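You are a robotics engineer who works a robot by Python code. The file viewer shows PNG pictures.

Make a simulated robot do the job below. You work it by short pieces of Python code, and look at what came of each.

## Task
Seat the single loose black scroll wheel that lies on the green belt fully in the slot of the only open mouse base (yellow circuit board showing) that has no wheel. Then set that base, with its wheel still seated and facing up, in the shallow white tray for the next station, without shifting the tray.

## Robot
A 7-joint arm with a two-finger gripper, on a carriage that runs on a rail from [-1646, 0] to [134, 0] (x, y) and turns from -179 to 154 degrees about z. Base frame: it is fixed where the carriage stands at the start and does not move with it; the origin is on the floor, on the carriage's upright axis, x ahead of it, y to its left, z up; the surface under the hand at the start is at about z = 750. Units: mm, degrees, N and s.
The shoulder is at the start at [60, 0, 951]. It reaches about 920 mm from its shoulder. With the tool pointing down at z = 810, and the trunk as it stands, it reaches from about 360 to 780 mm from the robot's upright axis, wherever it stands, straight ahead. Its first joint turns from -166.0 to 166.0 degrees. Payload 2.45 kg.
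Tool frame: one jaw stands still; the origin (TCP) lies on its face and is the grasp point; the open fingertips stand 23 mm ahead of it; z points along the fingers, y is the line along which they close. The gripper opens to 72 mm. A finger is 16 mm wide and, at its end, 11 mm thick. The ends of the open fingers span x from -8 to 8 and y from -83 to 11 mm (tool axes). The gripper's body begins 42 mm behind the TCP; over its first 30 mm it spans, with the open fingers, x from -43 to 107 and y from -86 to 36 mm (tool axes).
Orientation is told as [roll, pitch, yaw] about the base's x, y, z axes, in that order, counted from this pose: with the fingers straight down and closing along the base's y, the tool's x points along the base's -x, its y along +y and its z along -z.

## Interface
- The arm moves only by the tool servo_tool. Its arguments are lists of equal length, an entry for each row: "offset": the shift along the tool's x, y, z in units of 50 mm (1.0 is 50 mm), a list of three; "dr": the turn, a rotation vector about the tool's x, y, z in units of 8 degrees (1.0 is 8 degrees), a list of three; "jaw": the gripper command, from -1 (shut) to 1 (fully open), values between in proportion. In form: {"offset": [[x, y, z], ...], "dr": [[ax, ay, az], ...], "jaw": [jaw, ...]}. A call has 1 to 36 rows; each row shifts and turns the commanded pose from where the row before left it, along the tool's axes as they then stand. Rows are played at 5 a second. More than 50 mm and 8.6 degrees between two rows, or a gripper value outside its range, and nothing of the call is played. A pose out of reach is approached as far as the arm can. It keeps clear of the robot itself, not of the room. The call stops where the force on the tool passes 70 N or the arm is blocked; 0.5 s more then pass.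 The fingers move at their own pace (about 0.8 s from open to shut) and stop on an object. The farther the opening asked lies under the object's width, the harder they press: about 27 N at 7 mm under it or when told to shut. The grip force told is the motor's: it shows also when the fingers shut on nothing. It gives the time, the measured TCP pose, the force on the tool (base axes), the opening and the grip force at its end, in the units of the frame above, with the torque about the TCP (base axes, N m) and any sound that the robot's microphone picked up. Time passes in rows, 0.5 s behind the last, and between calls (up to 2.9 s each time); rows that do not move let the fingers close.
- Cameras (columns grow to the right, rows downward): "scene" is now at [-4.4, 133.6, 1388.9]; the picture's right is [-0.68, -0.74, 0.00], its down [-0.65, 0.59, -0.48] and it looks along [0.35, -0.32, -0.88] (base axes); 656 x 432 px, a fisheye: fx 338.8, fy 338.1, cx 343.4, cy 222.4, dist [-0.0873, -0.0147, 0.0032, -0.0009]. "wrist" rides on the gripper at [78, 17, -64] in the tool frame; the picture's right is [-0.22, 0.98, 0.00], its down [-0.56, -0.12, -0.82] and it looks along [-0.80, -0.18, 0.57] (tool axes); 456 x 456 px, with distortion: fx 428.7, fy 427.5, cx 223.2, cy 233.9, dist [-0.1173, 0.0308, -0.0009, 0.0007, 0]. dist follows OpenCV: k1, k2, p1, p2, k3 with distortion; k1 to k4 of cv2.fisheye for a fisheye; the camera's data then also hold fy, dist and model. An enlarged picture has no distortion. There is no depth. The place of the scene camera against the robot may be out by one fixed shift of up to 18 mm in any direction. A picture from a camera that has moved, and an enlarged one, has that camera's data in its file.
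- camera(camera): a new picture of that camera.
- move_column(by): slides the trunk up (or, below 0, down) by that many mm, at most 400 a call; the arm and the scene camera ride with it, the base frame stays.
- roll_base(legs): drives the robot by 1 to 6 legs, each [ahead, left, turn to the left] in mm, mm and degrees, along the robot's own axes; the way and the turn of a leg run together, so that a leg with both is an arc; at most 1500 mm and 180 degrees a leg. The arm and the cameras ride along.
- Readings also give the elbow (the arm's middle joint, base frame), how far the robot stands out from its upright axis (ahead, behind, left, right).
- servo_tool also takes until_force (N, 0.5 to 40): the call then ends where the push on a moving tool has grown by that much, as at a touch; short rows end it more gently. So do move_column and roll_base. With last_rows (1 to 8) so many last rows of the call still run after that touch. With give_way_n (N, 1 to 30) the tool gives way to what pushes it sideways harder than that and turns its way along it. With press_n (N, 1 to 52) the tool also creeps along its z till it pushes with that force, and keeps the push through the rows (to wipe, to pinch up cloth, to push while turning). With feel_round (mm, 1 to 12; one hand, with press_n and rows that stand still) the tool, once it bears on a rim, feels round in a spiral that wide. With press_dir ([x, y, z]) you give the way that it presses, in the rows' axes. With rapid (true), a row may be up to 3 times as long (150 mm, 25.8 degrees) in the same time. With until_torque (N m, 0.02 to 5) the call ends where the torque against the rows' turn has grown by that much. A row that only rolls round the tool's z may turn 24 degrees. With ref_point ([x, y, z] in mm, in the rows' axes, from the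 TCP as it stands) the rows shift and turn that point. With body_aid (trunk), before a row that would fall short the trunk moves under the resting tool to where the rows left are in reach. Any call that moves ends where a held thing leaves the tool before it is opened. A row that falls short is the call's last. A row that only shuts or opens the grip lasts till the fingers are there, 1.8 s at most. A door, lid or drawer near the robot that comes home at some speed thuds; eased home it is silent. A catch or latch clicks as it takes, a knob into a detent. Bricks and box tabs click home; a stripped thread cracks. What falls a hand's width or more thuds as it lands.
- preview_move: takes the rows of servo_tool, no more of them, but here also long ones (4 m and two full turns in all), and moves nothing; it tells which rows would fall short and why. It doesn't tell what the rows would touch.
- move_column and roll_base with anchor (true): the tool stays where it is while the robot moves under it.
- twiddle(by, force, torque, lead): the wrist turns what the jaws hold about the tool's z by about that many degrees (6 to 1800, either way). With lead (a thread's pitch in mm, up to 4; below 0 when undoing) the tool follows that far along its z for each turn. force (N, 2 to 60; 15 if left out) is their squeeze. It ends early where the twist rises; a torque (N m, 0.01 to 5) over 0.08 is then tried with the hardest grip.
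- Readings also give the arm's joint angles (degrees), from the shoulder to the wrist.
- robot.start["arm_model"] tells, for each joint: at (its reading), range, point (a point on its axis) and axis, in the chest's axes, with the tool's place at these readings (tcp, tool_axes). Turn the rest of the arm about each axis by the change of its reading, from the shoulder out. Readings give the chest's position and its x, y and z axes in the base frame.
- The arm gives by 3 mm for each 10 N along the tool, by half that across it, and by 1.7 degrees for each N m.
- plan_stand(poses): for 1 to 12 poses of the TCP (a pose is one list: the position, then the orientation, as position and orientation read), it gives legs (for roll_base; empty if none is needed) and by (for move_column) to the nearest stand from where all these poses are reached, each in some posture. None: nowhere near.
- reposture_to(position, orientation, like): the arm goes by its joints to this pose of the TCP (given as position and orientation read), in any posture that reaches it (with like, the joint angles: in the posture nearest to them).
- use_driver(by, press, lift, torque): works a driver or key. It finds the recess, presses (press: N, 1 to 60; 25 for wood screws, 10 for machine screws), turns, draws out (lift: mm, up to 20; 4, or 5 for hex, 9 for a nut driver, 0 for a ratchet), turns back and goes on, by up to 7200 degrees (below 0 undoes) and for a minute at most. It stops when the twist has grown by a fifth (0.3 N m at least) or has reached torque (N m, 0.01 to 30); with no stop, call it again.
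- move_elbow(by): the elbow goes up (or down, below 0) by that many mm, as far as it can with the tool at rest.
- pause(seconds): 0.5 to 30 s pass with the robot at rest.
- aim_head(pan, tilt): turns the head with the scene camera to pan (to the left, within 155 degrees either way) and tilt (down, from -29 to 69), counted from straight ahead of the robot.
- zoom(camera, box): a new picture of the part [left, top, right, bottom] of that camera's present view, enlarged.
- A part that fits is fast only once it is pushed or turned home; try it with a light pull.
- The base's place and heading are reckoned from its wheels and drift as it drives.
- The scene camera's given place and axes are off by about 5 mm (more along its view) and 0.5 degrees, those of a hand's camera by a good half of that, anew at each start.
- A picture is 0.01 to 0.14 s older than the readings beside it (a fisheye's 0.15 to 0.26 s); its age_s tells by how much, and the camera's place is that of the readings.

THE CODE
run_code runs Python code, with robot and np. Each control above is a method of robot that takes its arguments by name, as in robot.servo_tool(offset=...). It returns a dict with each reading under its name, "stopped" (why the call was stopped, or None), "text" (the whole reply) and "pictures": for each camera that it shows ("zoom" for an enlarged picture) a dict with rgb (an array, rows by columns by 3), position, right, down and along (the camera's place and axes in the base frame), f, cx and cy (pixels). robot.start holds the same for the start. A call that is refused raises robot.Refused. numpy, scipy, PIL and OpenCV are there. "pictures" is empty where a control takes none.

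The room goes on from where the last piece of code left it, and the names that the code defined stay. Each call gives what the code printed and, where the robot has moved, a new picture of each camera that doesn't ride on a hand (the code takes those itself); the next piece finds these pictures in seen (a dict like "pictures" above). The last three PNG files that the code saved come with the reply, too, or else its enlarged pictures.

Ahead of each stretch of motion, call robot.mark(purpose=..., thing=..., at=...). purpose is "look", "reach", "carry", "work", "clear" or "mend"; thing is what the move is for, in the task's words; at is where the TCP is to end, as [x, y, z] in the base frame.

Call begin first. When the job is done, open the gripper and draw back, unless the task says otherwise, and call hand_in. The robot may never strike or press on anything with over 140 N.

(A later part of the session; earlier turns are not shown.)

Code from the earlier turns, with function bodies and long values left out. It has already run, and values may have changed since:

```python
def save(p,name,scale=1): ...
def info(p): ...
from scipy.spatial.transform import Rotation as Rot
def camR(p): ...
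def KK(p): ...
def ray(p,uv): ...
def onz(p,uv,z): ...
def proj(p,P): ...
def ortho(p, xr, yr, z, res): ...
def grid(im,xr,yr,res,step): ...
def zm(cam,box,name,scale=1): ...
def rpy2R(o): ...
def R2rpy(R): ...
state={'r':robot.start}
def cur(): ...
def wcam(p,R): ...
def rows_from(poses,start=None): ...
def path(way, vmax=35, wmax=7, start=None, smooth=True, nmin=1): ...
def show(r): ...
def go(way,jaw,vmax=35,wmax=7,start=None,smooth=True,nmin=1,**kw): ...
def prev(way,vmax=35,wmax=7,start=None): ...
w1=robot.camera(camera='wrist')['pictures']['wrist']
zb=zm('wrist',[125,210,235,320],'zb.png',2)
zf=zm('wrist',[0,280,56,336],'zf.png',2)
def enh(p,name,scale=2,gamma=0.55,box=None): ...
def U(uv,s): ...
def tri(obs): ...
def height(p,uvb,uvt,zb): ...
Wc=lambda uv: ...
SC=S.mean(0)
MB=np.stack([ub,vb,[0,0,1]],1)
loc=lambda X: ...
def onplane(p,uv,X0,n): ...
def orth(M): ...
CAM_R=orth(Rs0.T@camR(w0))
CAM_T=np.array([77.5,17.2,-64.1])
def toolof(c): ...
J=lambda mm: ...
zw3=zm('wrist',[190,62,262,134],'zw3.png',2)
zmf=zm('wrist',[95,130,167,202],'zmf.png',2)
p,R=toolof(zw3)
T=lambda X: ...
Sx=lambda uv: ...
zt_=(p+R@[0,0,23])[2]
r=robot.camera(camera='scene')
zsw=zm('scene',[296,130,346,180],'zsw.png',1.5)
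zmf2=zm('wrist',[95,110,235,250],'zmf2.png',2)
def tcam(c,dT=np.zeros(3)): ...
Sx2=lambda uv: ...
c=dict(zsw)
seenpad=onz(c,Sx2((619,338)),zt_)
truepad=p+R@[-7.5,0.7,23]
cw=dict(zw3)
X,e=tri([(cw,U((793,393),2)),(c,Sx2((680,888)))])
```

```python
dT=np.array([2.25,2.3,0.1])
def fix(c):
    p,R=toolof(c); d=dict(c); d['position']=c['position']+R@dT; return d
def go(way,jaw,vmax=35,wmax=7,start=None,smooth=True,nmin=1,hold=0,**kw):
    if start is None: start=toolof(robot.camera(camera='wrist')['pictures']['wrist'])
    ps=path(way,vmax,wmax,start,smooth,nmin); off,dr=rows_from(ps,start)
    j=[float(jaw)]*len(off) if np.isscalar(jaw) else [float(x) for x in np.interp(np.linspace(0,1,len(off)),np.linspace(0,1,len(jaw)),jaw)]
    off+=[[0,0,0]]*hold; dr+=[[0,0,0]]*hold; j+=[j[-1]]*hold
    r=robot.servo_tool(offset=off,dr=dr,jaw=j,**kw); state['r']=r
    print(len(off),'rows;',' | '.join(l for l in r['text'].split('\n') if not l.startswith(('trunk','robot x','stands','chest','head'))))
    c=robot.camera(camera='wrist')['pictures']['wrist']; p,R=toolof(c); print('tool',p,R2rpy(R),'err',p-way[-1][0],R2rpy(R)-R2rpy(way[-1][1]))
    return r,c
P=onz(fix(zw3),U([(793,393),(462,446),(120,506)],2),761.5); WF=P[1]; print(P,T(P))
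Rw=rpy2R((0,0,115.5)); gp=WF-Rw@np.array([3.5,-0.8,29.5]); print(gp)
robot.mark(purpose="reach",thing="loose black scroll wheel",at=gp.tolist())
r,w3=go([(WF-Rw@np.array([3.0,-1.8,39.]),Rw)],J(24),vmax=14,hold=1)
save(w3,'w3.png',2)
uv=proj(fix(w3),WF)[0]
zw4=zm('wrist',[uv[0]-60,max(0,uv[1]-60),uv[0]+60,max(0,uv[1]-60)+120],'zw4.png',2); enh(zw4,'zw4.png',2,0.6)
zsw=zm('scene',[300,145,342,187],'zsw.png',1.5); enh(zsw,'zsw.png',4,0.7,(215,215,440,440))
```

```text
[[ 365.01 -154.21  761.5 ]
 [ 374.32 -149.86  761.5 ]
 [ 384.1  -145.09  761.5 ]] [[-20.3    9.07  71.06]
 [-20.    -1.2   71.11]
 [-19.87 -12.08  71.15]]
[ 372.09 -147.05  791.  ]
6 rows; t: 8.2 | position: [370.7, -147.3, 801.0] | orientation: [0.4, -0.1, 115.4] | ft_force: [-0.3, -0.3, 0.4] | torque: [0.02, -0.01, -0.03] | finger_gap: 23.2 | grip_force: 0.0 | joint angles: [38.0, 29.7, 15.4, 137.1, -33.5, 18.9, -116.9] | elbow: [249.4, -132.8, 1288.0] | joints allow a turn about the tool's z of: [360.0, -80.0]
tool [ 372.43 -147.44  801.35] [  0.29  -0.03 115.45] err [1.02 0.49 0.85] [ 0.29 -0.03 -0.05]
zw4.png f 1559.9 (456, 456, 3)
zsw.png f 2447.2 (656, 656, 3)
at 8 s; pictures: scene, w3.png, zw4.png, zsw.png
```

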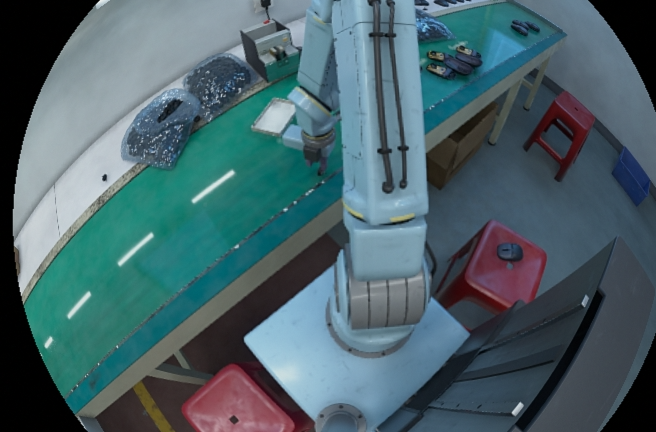

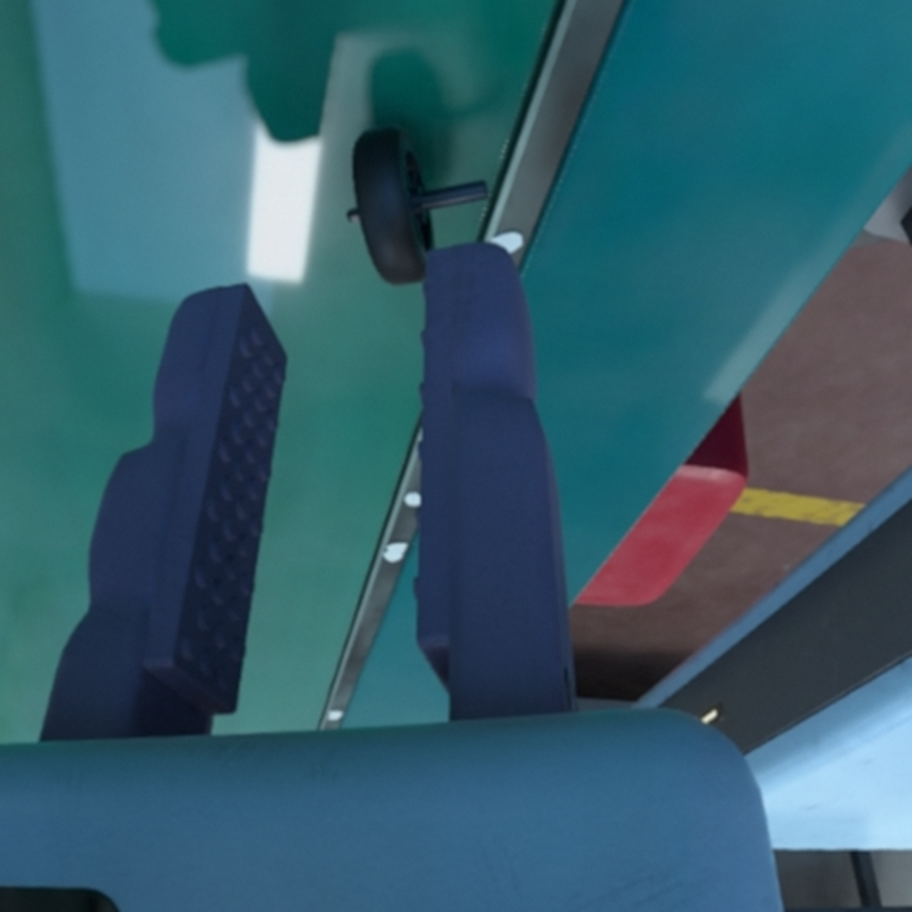

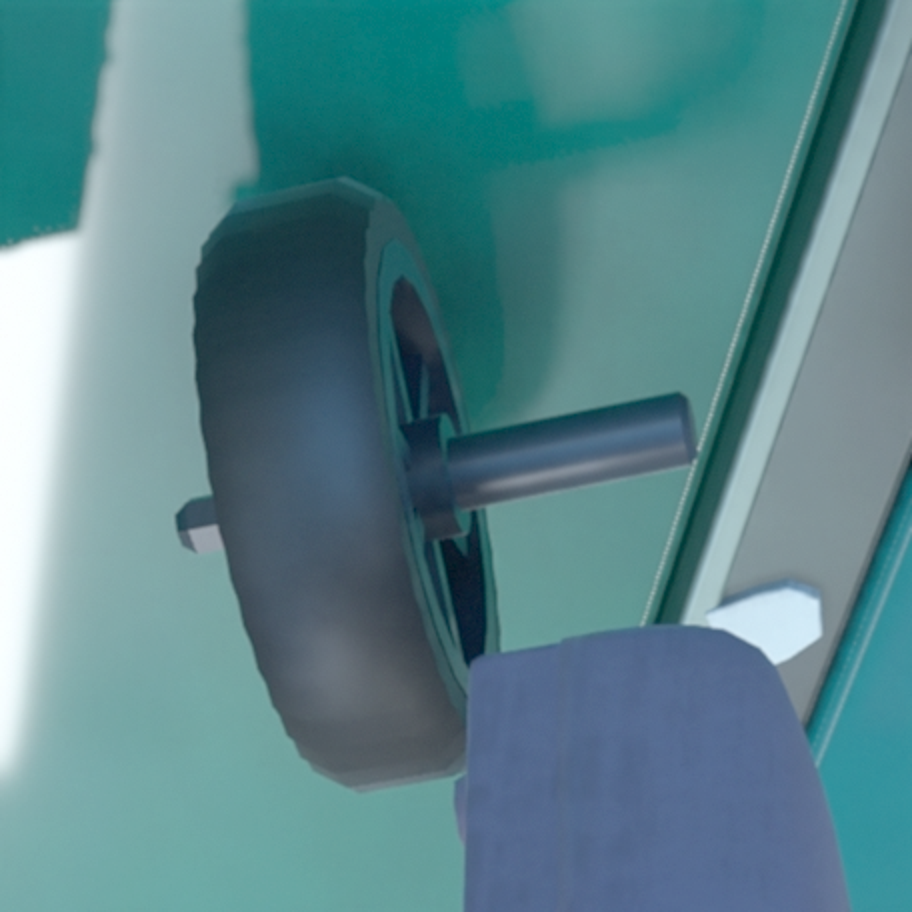

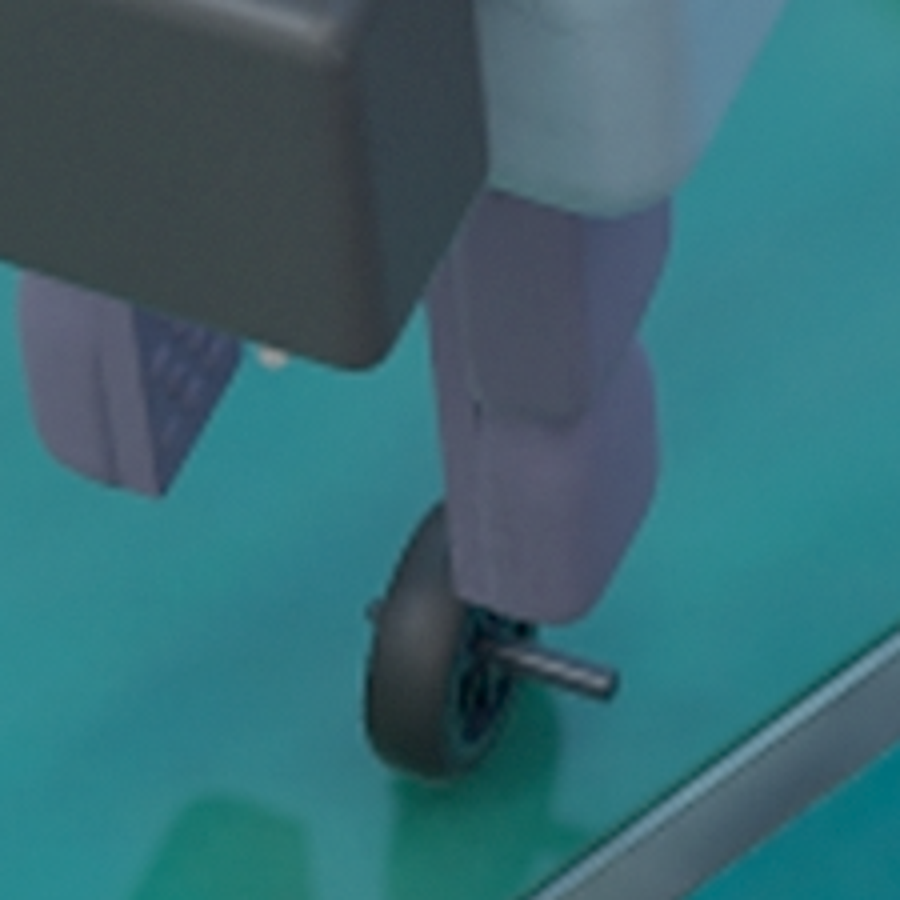

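```python
p,R=toolof(zw4); T=lambda X:(X-p)@R
Sx3=lambda uv:U(uv,4)+[215,215]
truepad=p+R@[-7.5,0.9,23]; c=dict(zsw); seenpad=onz(c,Sx3((456,597)),truepad[2]); c['position']=c['position']+(truepad-seenpad); print('scene shift',truepad-seenpad, T(onz(c,Sx3((162,499)),truepad[2])))
X,e=tri([(fix(zw4),U((691,427),2)),(c,Sx3((615,684)))]); print('tip',X,T(X),e)
for zc in (761,761.5,762,762.5):
    P=onz(fix(zw4),U([(691,427),(456,473),(178,528)],2),zc); P3=onz(fix(zw3),U([(793,393),(484,444),(120,506)],2),zc)
    d=P[0]-P[2]; print(zc,T(P).tolist(),(P-P3).round(2).tolist(),np.degrees(np.arctan2(d[1],d[0])),np.linalg.norm(d),np.linalg.norm(P3[0]-P3[2]))
dd=ray(zw4,U([(300,186),(400,786)],2)); ang=np.arccos(dd[0]@dd[1]); Wc_=onz(fix(zw4),U((352,494),2),761.7); print('D',2*np.linalg.norm(Wc_-fix(zw4)['position'])*np.sin(ang/2),T(Wc_))
```

```text
scene shift [-8.    5.06  0.  ] [ -7.37 -24.29  22.87]
tip [ 365.03 -152.97  760.04] [ 1.83  8.85 41.36] [0.47, 0.47]
761 [[2.393729648506995, 8.487742495937509, 40.394827202522094], [2.348814772992628, -1.1190048944315436, 40.346998530737885], [2.266241868787026, -12.841709653734126, 40.28864888541094]] [[0.72, 0.54, 0.0], [0.67, 0.59, 0.0], [0.77, 0.67, 0.0]] -154.20920371624769 21.330097420643312 21.23279971292992
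761.5 [[2.764173140276175, 8.540477963967843, 39.89490154509545], [2.719473352992432, -1.0202646612843698, 39.84730191512133], [2.6372958736802494, -12.68683176472165, 39.78923169441323]] [[0.7, 0.54, 0.0], [0.65, 0.58, 0.0], [0.73, 0.65, 0.0]] -154.20920371624769 21.22795190958934 21.15420662404557
762 [[3.134616632045355, 8.593213431998175, 39.394975887668814], [3.090131932992261, -0.921524428137247, 39.347605299504764], [3.008349878573499, -12.531953875709226, 39.28981450341551]] [[0.68, 0.53, 0.0], [0.62, 0.57, 0.0], [0.69, 0.64, 0.0]] -154.2092037162477 21.12580639853542 21.075613535161246
762.5 [[3.5050601238145593, 8.645948900028456, 38.89505023024217], [3.4607905129920637, -0.8227841949901367, 38.84790868388821], [3.3794038834667472, -12.377075986696802, 38.7903973124178]] [[0.67, 0.53, 0.0], [0.59, 0.56, 0.0], [0.65, 0.62, 0.0]] -154.20920371624769 21.023660887481448 20.997020446276885
D 23.211582050310486 [ 2.82 -5.3  39.63]
at 8 s; pictures: none, as the robot has not moved
```

```python
def rel(steps,jaws,drs=None,**kw):
    off=[(np.array(s,float)/50).tolist() for s in steps]
    dr=[[0,0,0]]*len(off) if drs is None else [(np.array(d,float)/8).tolist() for d in drs]
    j=[float(jaws)]*len(off) if np.isscalar(jaws) else [float(x) for x in jaws]
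    r=robot.servo_tool(offset=off,dr=dr,jaw=j,**kw); state['r']=r
    print(len(off),'rows;',' | '.join(l for l in r['text'].split('\n') if not l.startswith(('trunk','robot x','stands','chest','head'))))
    c=robot.camera(camera='wrist')['pictures']['wrist']; p,R=toolof(c); print('tool',p,R2rpy(R))
    return r,c
r,w4=rel([(-0.4,-0.1,3.2),(-0.5,-0.3,4.2),(-0.2,-0.4,2.4),(0,-0.3,0.9),(0,0,0),(0,0,0),(0,0,0)],[J(20),J(16),J(12.5),J(12.5),-1,-1,-1])
save(w4,'w4.png',2)
zg=zm('wrist',[150,65,270,185],'zg.png',2); enh(zg,'zg.png',2,0.6)
zsg=zm('scene',[300,145,342,187],'zsw.png',1.5); enh(zsg,'zsw.png',4,0.7,(215,215,440,440))
```

```text
7 rows; t: 10.4 | position: [374.3, -146.0, 789.5] | orientation: [0.4, -0.1, 115.4] | ft_force: [0.0, -0.9, 0.1] | mean force: [-0.17, -0.15, -0.31] | torque: [0.01, 0.01, 0.01] | finger_gap: 6.7 | grip_force: 27.1 | joint angles: [35.8, 31.3, 13.4, 137.0, -34.1, 16.8, -114.8] | elbow: [264.7, -132.6, 1279.5] | joints allow a turn about the tool's z of: [360.0, -90.0]
tool [ 374.7  -146.21  790.62] [  0.39  -0.1  115.44]
zg.png f 1578.9 (456, 456, 3)
zsw.png f 2447.2 (656, 656, 3)
at 10 s; pictures: scene, w4.png, zg.png, zsw.png
```

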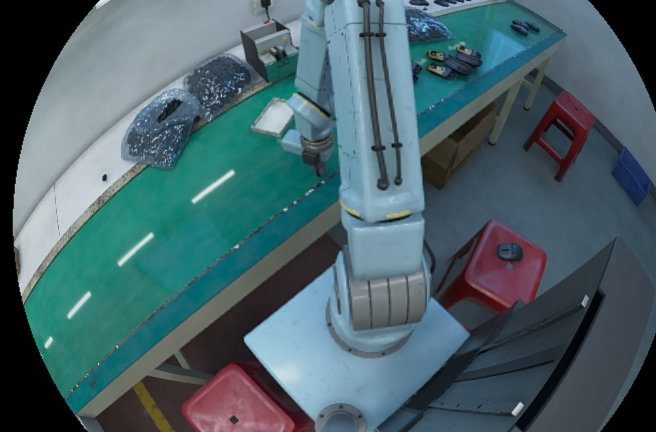

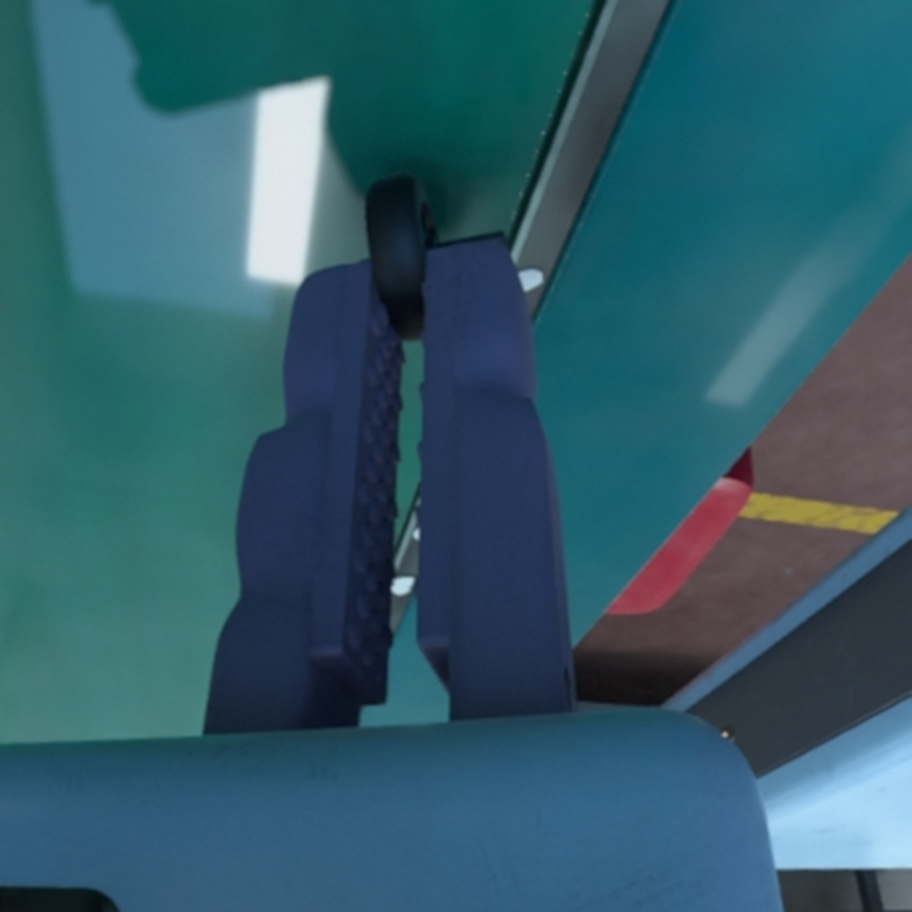

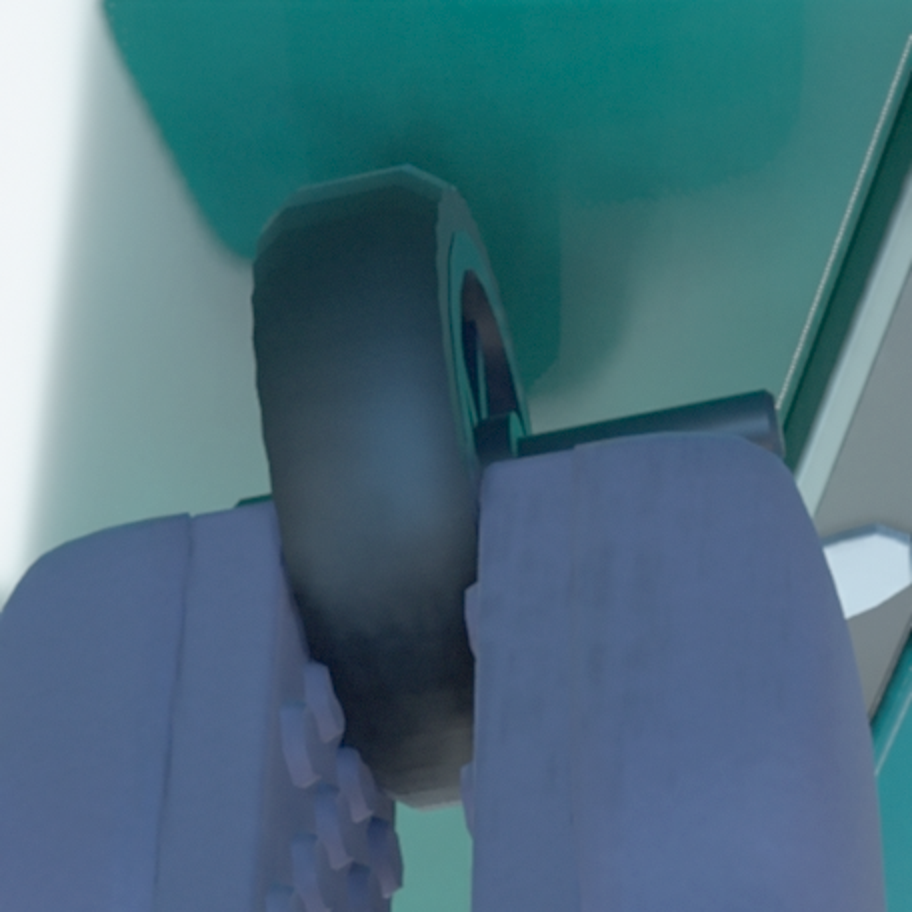

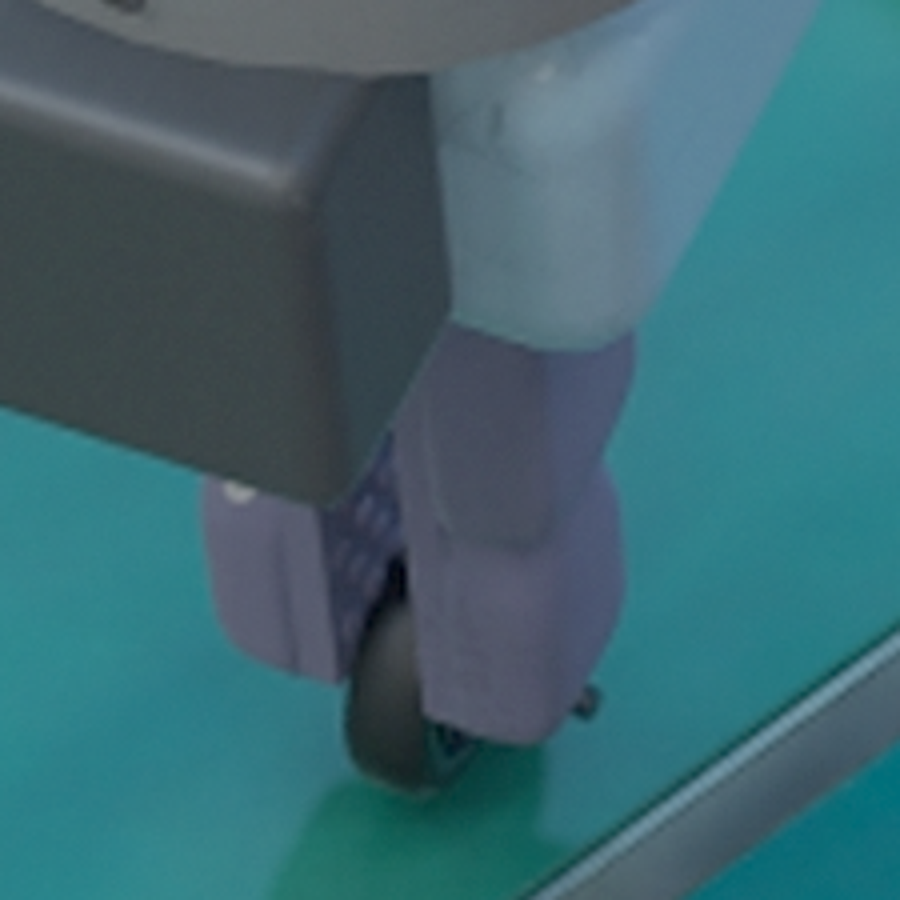

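```python
p,R=toolof(zg); T=lambda X:(X-p)@R
truepad=p+R@[-7.5,0.9,23]; c=dict(zsg); seenpad=onz(c,Sx3((425,717)),truepad[2]); c['position']=c['position']+(truepad-seenpad); print('scene shift',truepad-seenpad, T(onz(c,Sx3((338,685)),truepad[2])))
X,e=tri([(fix(zg),U((781,428),2)),(c,Sx3((593,705)))]); print('tip',X,T(X),e)
for zc in (29.5,30,30.5):
    print(zc,onz(tcam(zg,dT),U([(781,428),(768,390),(520,438),(240,500),(412,487)],2),zc).tolist())
dd=ray(zg,U([(358,174),(452,801)],2)); ang=np.arccos(dd[0]@dd[1]); Wc_=onz(tcam(zg,dT),U((407,487),2),30); print('D',2*np.linalg.norm(Wc_-CAM_T-dT)*np.sin(ang/2),Wc_)
# finished base: where the wheel sits along its axle
zp=757
q=onz(zf,U([(42,278),(362,497),(180,308),(306,393)],2),zp); uf=q[1]-q[0]; print(np.linalg.norm(uf)); uf/=np.linalg.norm(uf); vf=np.array([uf[1],-uf[0],0]); O=(q[0]+q[1])/2+vf*5.95; MF=np.stack([uf,vf,[0,0,1]],1); print((q-O)@MF)
pts=U([(14,455),(25,412),(65,378),(30,510),(70,560),(130,582),(190,575),(235,538),(250,495)],2)
for v in (-3.5,-4.5,-5,-5.5,-6.2):
    L=(onplane(zf,pts,O+vf*v,vf)-O)@MF; A=np.c_[2*L[:,0],2*L[:,2],np.ones(len(L))]; s=np.linalg.lstsq(A,L[:,0]**2+L[:,2]**2,rcond=None)[0]; print(v,s[:2],np.sqrt(s[2]+s[0]**2+s[1]**2))
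```

```text
scene shift [-5.19  1.67  0.  ] [-7.22 -6.71 22.95]
tip [ 365.66 -152.86  762.22] [ 2.17 10.83 28.47] [0.05, 0.05]
29.5 [[1.3201621478756351, 10.785294467247047, 29.500000000000007], [3.172524027700206, 10.602462938007202, 29.500000000000007], [3.0040430708119175, 1.1719230992368068, 29.500000000000007], [2.4394180346398713, -9.947901767390128, 29.500000000000007], [1.6111530797284956, -3.3737987435822454, 29.500000000000007]]
30 [[0.9007512502706874, 10.738691763863342, 30.000000000000007], [2.7630188085969962, 10.554882525910983, 30.000000000000007], [2.593636884024818, 1.0739119928156136, 30.000000000000007], [2.025992462632587, -10.105377177910931, 30.000000000000007], [1.1932982833634043, -3.4961185229596907, 30.000000000000007]]
30.5 [[0.4813403526657396, 10.692089060479637, 30.500000000000007], [2.3535135894937866, 10.507302113814765, 30.500000000000007], [2.183230697237704, 0.9759008863944203, 30.500000000000007], [1.612566890625331, -10.26285258843173, 30.500000000000007], [0.7754434869983271, -3.6184383023371325, 30.500000000000007]]
D 23.422956235323596 [ 1.24 -3.68 30.  ]
24.812085739454186
[[-12.41  -5.95   0.  ]
 [ 12.41  -5.95   0.  ]
 [ -5.01 -11.17   0.  ]
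 [  4.64 -11.31   0.  ]]
-3.5 [-0.06  6.56] 7.736116317507753
-4.5 [-0.21  7.31] 7.715518034801726
-5 [-0.28  7.69] 7.705218893448708
-5.5 [-0.35  8.07] 7.694919752095665
-6.2 [-0.46  8.61] 7.680500954201533
at 10 s; pictures: none, as the robot has not moved
```

```python
WT=np.array([1.7,-3.35,29.3]); Rb=rpy2R((0,0,4.6))
A=SC+MB@np.array([0.42,1.5,7.4]); seatp=A-Rb@WT; print(seatp)
robot.mark(purpose="carry",thing="scroll wheel to the slot of the open mouse base",at=seatp.tolist())
p,R=toolof(w4)
r,w5=go([(p+[3,-5,22],rpy2R((0,0,113))),(p+[25,-38,45],rpy2R((0,0,98))),(seatp+[-16,22,42],rpy2R((0,0,14))),(seatp+[0,0,26],Rb)],-1,vmax=26,wmax=8,hold=1)
save(w5,'w5.png',2)
zh=zm('wrist',[125,0,285,160],'zh.png',2); enh(zh,'zh.png',2,0.6)
```

```text
[ 543.13 -397.35  793.7 ]
18 rows; t: 14.4 | position: [540.1, -397.0, 820.9] | orientation: [0.1, -0.1, 4.7] | ft_force: [-0.3, -0.4, 0.2] | torque: [0.06, -0.03, 0.0] | finger_gap: 6.7 | grip_force: 26.7 | joint angles: [36.8, 52.2, -5.1, 75.7, -11.2, 61.2, -64.3] | elbow: [334.7, -208.8, 1166.6] | joints allow a turn about the tool's z of: [320.0, -130.0]
tool [ 541.07 -397.24  819.28] [-0.13 -0.1   4.69] err [-2.06  0.1  -0.42] [-0.13 -0.1   0.09]
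zh.png f 1151.7 (456, 456, 3)
at 14 s; pictures: scene, w5.png, zh.png
```

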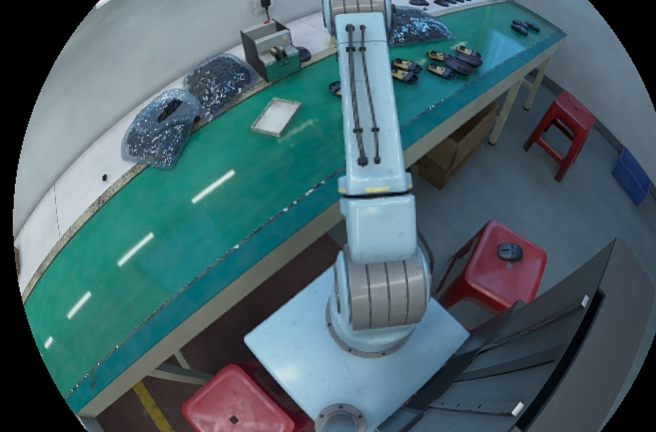

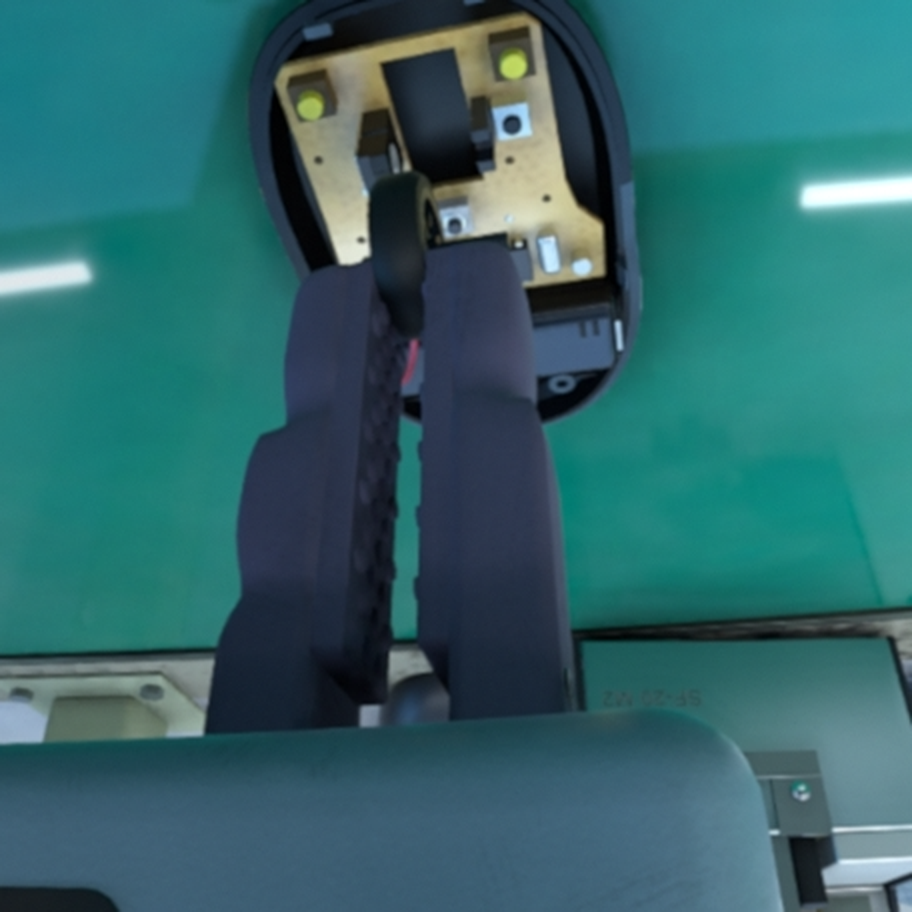

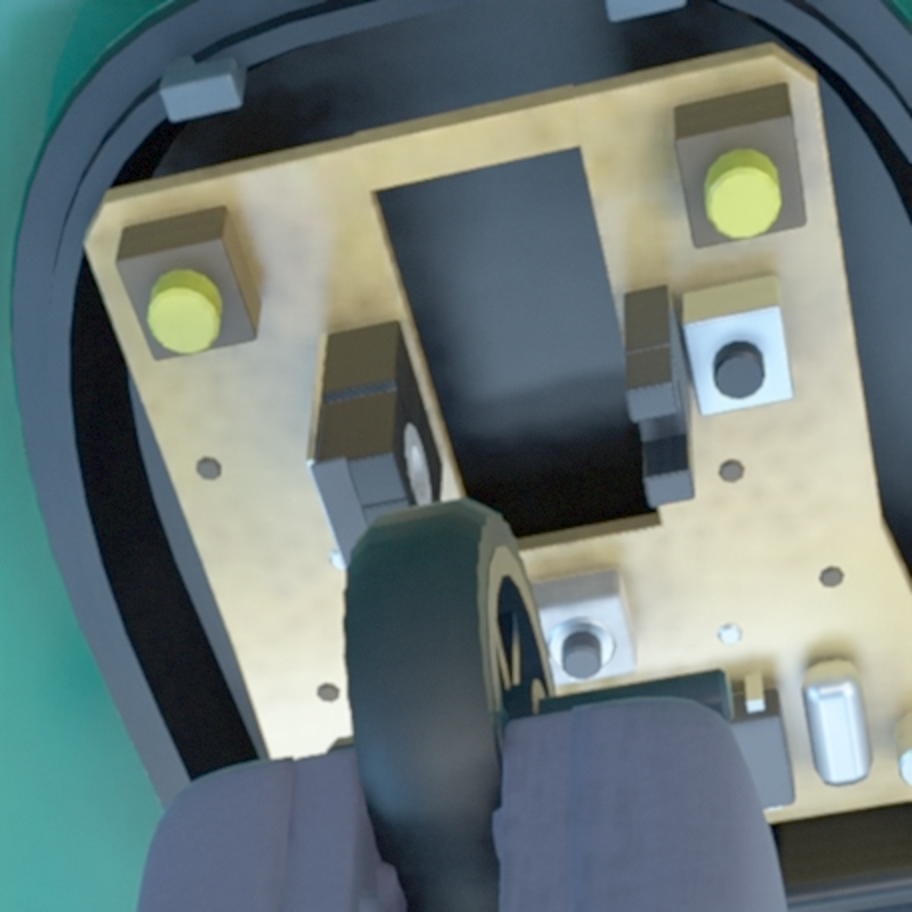

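```python
zh2=zm('wrist',[172,18,256,102],'zh2.png',2); enh(zh2,'zh2.png',2,0.55)
zg2=zm('wrist',[150,65,270,185],'zg2.png',2); enh(zg2,'zg2.png',2,0.55)
pairs=[((206,382),(208,468)),((488,318),(731,470)),((577,363),(831,576)),((321,497),(328,692)),((537,409),(730,634)),((240,224),(372,191)),((332,181),(581,147)),((467,356),(662,523))]
for a_,b_ in pairs: print(tri([(fix(zb),U(a_,2)),(fix(zh),U(b_,2))]))
for z in (755,757,759):
    A1=onz(fix(zb),U([a_ for a_,b_ in pairs],2),z); A2=onz(fix(zh),U([b_ for a_,b_ in pairs],2),z)
    print(z,(A2-A1).mean(0),np.sqrt(((A2-A2.mean(0))**2).sum()/((A1-A1.mean(0))**2).sum()).round(4))
```

```text
zh2.png f 2183.6 (456, 456, 3)
zg2.png f 1578.9 (456, 456, 3)
(array([ 540.48, -416.57,  763.25]), [0.32, 0.32])
(array([ 545.48, -385.64,  762.5 ]), [0.34, 0.34])
(array([ 554.17, -380.02,  762.3 ]), [0.37, 0.37])
(array([ 558.46, -413.38,  762.86]), [0.45, 0.45])
(array([ 557.68, -386.67,  762.4 ]), [0.36, 0.36])
(array([ 525.66, -403.52,  762.02]), [0.2, 0.2])
(array([ 524.73, -391.97,  762.32]), [0.27, 0.27])
(array([ 548.95, -390.17,  762.14]), [0.39, 0.39])
755 [0.3  3.59 0.  ] 1.0232
757 [0.01 2.7  0.  ] 1.0141
759 [-0.27  1.82  0.  ] 1.0049
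at 14 s; pictures: zh2.png, zg2.png
```

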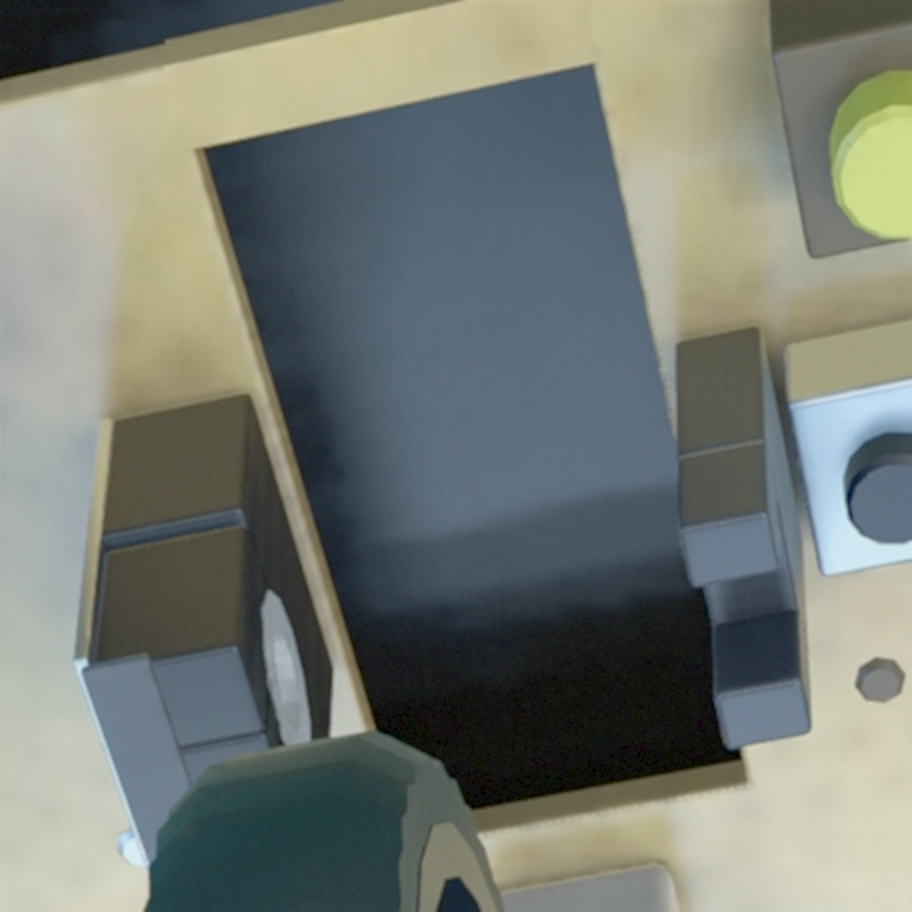

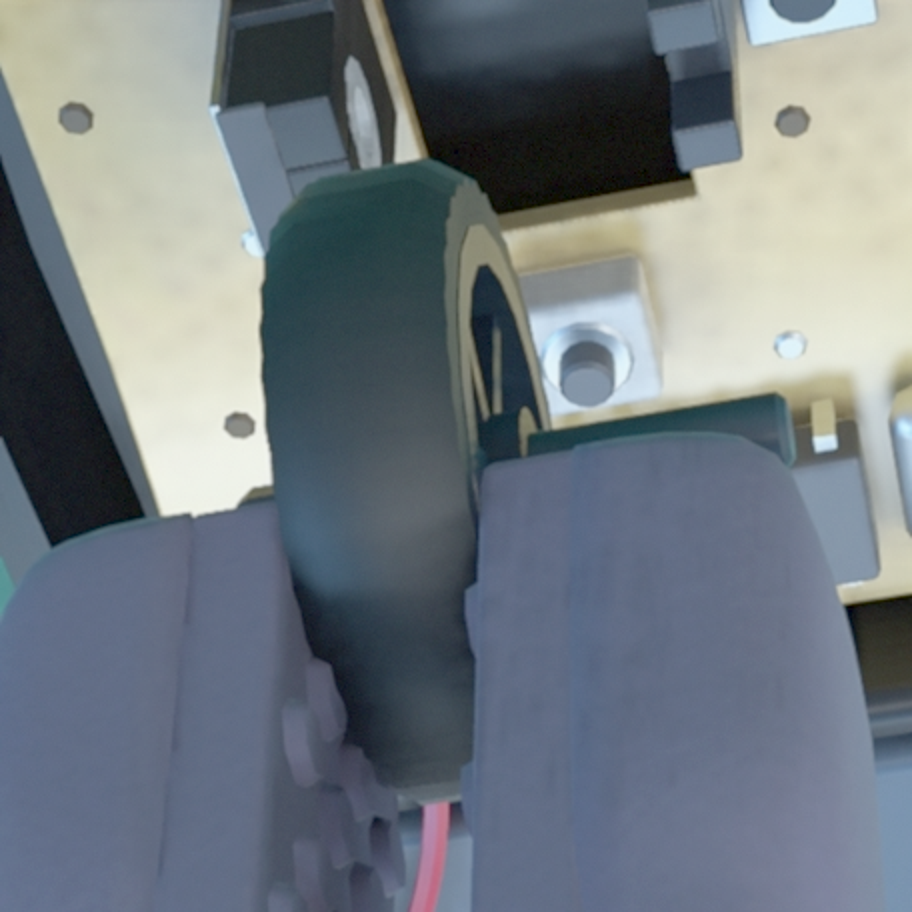

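```python
from scipy.optimize import least_squares
p,R=toolof(zh2); T=lambda X:(X-p)@R
def seatmodel(zp,verbose=True):
    c=fix(zh2)
    s=onz(c,U([(196,149),(594,63),(749,783)],2),zp)
    u=s[2]-s[1]; v=s[1]-s[0]; L=np.linalg.norm(u); Wd=np.linalg.norm(v)
    a1=np.degrees(np.arctan2(u[1],u[0])); a2=np.degrees(np.arctan2(v[1],v[0]))-90
    u/=L; M=np.stack([u,[-u[1],u[0],0],[0,0,1]],1); O=(s[0]+s[2])/2; loc=lambda X:(X-O)@M
    B,Tp=height(c,U((758,327),2),U((767,515),2),zp)
    F0=onz(c,U([(677,343),(758,327)],2),zp); E0=onz(c,U([(249,394),(113,420),(101,421)],2),zp)
    Ff=onplane(c,U([(679,457),(764,441),(682,529),(767,514)],2),F0.mean(0),u)
    zt=Ff[2:,2].mean()
    Ft=onz(c,U([(692,586),(778,569),(716,692),(801,678),(728,749),(812,733)],2),zt)
    Ef=onplane(c,U([(242,511),(103,536),(76,660)],2),E0.mean(0),u)
    Et=onz(c,U([(236,647),(152,660),(180,749),(265,733)],2),Ef[2,2])
    if verbose:
        print('slot',L,Wd,a1,a2,O)
        for n,X in dict(F0=F0,Ff=Ff,Ft=Ft,E0=E0,Ef=Ef,Et=Et).items(): print(n,loc(X).round(2).tolist())
    return O,M
O,M=seatmodel(760.5)
for zp in (759.5,760.5,761.5,762.5):
    O_,M_=seatmodel(zp,False); print(zp,T(O_+M_@[0.4,0,7.4]))
for zc in (28.8,29.3,29.8):
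    P=onz(tcam(zg2,dT),U([(793,430),(778,394),(530,434),(250,490),(238,505),(415,483)],2),zc); print(zc,P.round(2).tolist())
```

```text
slot 24.606451972076314 11.757819033398187 4.50665574520746 4.447841138628959 [ 538.04 -396.97  760.5 ]
F0 [[-3.43, 6.55, 0.0], [-3.41, 9.01, 0.0]]
Ff [[-3.42, 6.5, 5.85], [-3.42, 9.03, 5.9], [-3.42, 6.53, 9.42], [-3.42, 9.01, 9.51]]
Ft [[-1.57, 6.47, 9.46], [-1.58, 9.01, 9.46], [2.07, 6.49, 9.46], [2.15, 9.05, 9.46], [4.1, 6.48, 9.46], [4.09, 9.05, 9.46]]
E0 [[-4.6, -6.46, 0.0], [-4.66, -10.74, 0.0], [-4.71, -11.11, 0.0]]
Ef [[-4.66, -6.4, 6.13], [-4.66, -10.69, 5.98], [-4.66, -11.15, 11.89]]
Et [[-4.07, -6.51, 11.89], [-4.18, -9.0, 11.89], [-1.12, -9.06, 11.89], [-1.11, -6.46, 11.89]]
759.5 [ 2.06  0.49 52.37]
760.5 [ 2.69  0.64 51.37]
761.5 [ 3.31  0.79 50.37]
762.5 [ 3.94  0.95 49.37]
28.8 [[1.72, 11.27, 28.8], [3.48, 11.0, 28.8], [3.68, 1.71, 28.8], [3.4, -9.21, 28.8], [2.8, -9.87, 28.8], [2.36, -3.04, 28.8]]
29.3 [[1.3, 11.23, 29.3], [3.07, 10.95, 29.3], [3.27, 1.62, 29.3], [2.99, -9.37, 29.3], [2.39, -10.03, 29.3], [1.94, -3.16, 29.3]]
29.8 [[0.88, 11.18, 29.8], [2.66, 10.91, 29.8], [2.86, 1.52, 29.8], [2.58, -9.52, 29.8], [1.97, -10.19, 29.8], [1.53, -3.29, 29.8]]
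at 14 s; pictures: none, as the robot has not moved
```

```python
robot.mark(purpose="carry",thing="scroll wheel into the slot of the open mouse base",at=(p+R@[1.25,4.85,22]).tolist())
r,w6=rel([(0.35,1.4,2.0),(0.5,2.0,4.0),(0.3,1.15,4.5),(0.1,0.3,3.3),(0,0,1.7),(0,0,0)],-1,drs=[(0,0,-0.15),(0,0,-0.2),(0,0,-0.15),(0,0,0),(0,0,0),(0,0,0)])
zi=zm('wrist',[115,15,275,175],'zi.png',2); enh(zi,'zi.png',2,0.55)
zi2=zm('wrist',[152,50,242,140],'zi2.png',2); enh(zi2,'zi2.png',2,0.55)
```

```text
6 rows; t: 15.7 | position: [539.1, -392.3, 804.4] | orientation: [0.1, -0.1, 5.2] | ft_force: [0.0, 0.3, 0.3] | torque: [-0.01, 0.0, 0.0] | finger_gap: 6.7 | grip_force: 26.7 | joint angles: [36.7, 52.8, -4.8, 77.4, -10.5, 58.4, -63.8] | elbow: [334.8, -211.1, 1167.3] | joints allow a turn about the tool's z of: [320.0, -130.0]
tool [ 538.74 -391.65  804.73] [-0.03 -0.16  5.26]
zi.png f 1160.2 (456, 456, 3)
zi2.png f 2074.5 (456, 456, 3)
at 16 s; pictures: scene, zi.png, zi2.png
```

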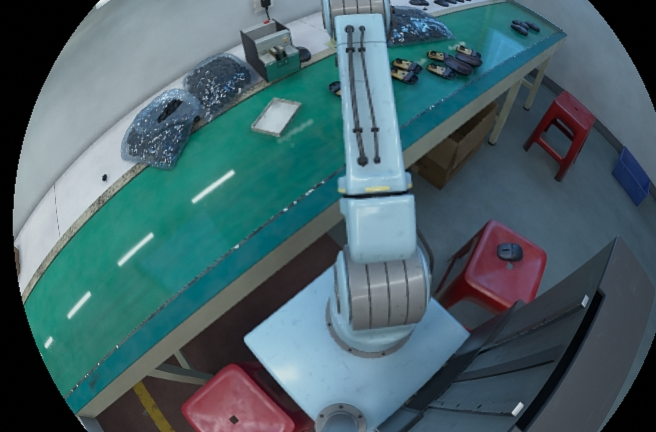

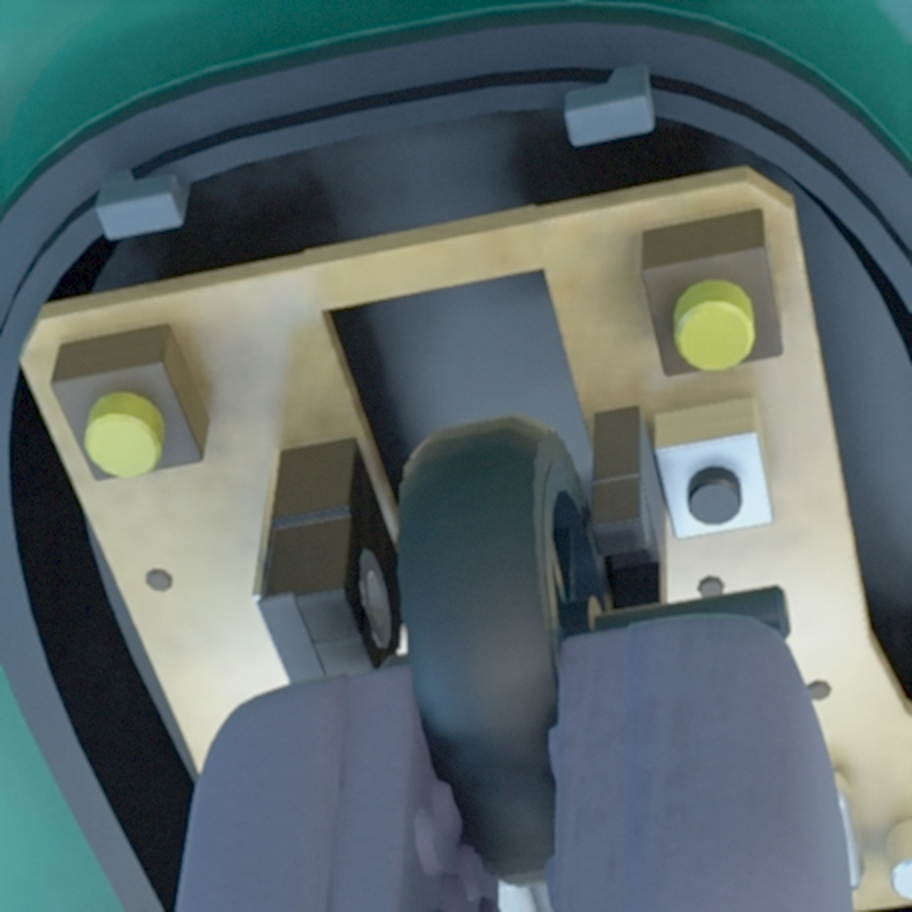

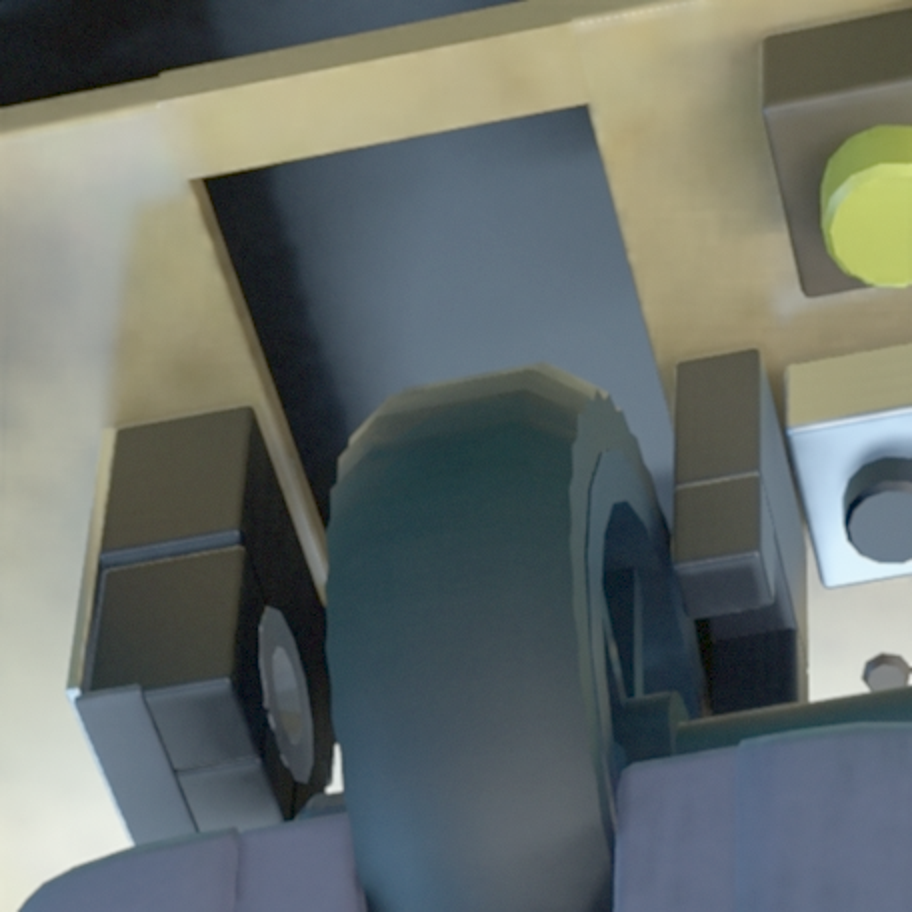

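```python
loc=lambda X:(X-O)@M
cH=fix(zh); cH2=fix(zh2); zp=760.5
MP={}
for n,uv in dict(holeL=(208,468),holeR=(731,470),holeR2=(831,576),cL=(85,243),cR=(819,80)).items(): MP[n]=loc(onz(cH,U(uv,2),zp))
for n,uv in dict(sL=(196,149),sR=(594,63),f0i=(677,343),f0o=(758,327),e0=(249,394),e0o=(101,421)).items(): MP[n]=loc(onz(cH2,U(uv,2),zp))
MP.update(ffi=np.array([-3.42,6.5,5.85]),ffo=np.array([-3.42,9.03,5.9]),fti=np.array([-3.42,6.53,9.42]),fto=np.array([-3.42,9.01,9.51]),ef=np.array([-4.66,-6.4,6.13]),et=np.array([-4.66,-11.15,11.89]),eti=np.array([-4.07,-6.51,11.89]))
def fitseat(obs,scale=1.0,verbose=True):
    p,R=toolof(obs[0][0])
    def res(x):
        Mx=Rot.from_euler('z',x[3],degrees=True).as_matrix(); out=[]
        for c,d in obs:
            cc=fix(c)
            for n,uv in d.items(): out.append(proj(cc,x[:3]+Mx@MP[n]*scale)[0]-U(uv,2))
        return np.concatenate(out)
    s=least_squares(res,np.r_[O,4.5]); x=s.x; Mx=Rot.from_euler('z',x[3],degrees=True).as_matrix()
    seat=(x[:3]+Mx@np.array([0.3,0.02,7.35])*scale-p)@R
    if verbose: print('scale',scale,'pose',x,'seat in tool',seat,'rms px',np.sqrt(np.mean(s.fun**2)).round(2))
    return x,seat
obs=[(zi,dict(holeL=(159,579),holeR=(711,587),holeR2=(818,690),cL=(21,361),cR=(796,207))),(zi2,dict(sL=(190,181),sR=(587,104),f0i=(677,365),f0o=(758,349),e0=(252,406),e0o=(105,430),ffi=(676,488),ffo=(760,473),fti=(674,566),fto=(761,552),ef=(240,530),et=(69,692),eti=(231,679)))]
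print(CAM_T+dT)
for dz in (-1,0,1,2):
    sc=(fix(zh2)['position'][2]-760.5-dz)/(fix(zh2)['position'][2]-760.5)
    x,seat=fitseat(obs,sc)
    O_,M_=seatmodel(760.5+dz,False); p5,R5=toolof(zh2); s5=(O_+M_@np.array([0.3,0.02,7.35])*sc-p5)@R5; print('   implied move',s5-seat)
```

```text
[ 79.75  19.5  -64.  ]
scale 1.0081572299215587 pose [ 538.54 -396.71  759.97    4.47] seat in tool [ 0.47 -4.99 37.35] rms px 0.57
   implied move [ 1.69  5.5  15.01]
scale 1.0 pose [ 537.88 -396.58  760.85    4.47] seat in tool [ 1.11 -4.79 36.53] rms px 0.57
   implied move [ 1.68  5.45 14.89]
scale 0.9918427700784413 pose [ 537.22 -396.44  761.73    4.47] seat in tool [ 1.75 -4.59 35.71] rms px 0.57
   implied move [ 1.67  5.41 14.77]
scale 0.9836855401568827 pose [ 536.56 -396.3   762.61    4.47] seat in tool [ 2.39 -4.39 34.89] rms px 0.57
   implied move [ 1.65  5.36 14.65]
at 16 s; pictures: none, as the robot has not moved
```

```python
p,R=toolof(zi2)
robot.mark(purpose="work",thing="scroll wheel: lower its axle into the fork of the slot",at=(p+R@[-0.1,-0.45,6.8]).tolist())
r,w7=rel([(-0.1,-0.3,1.0),(0,-0.15,1.0),(0,0,1.0),(0,0,0.8),(0,0,0.8),(0,0,0.7),(0,0,0.6),(0,0,0.5),(0,0,0.4),(0,0,0),(0,0,0),(0,0,0)],-1,until_force=1.5)
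zj=zm('wrist',[100,30,270,200],'zj.png',2); enh(zj,'zj.png',2,0.55)
zj2=zm('wrist',[150,65,240,155],'zj2.png',2); enh(zj2,'zj2.png',2,0.5)
```

```text
12 rows; t: 17.6 | position: [539.1, -393.1, 799.7] | orientation: [0.1, -0.1, 5.2] | ft_force: [-1.2, 0.1, 0.1] | torque: [0.03, 0.02, 0.0] | finger_gap: 6.7 | grip_force: 26.7 | joint angles: [36.8, 53.4, -4.7, 77.2, -10.3, 58.0, -63.7] | elbow: [338.6, -210.1, 1161.8] | joints allow a turn about the tool's z of: [320.0, -130.0] | stopped in row 7: the force on the tool changed by as much as was asked; the commanded pose now lies on the row's line, as far along as the tool got
tool [ 538.33 -393.05  800.32] [-0.11 -0.06  5.25]
zj.png f 1099.4 (456, 456, 3)
zj2.png f 2090.2 (456, 456, 3)
at 18 s; pictures: scene, zj.png, zj2.png
```

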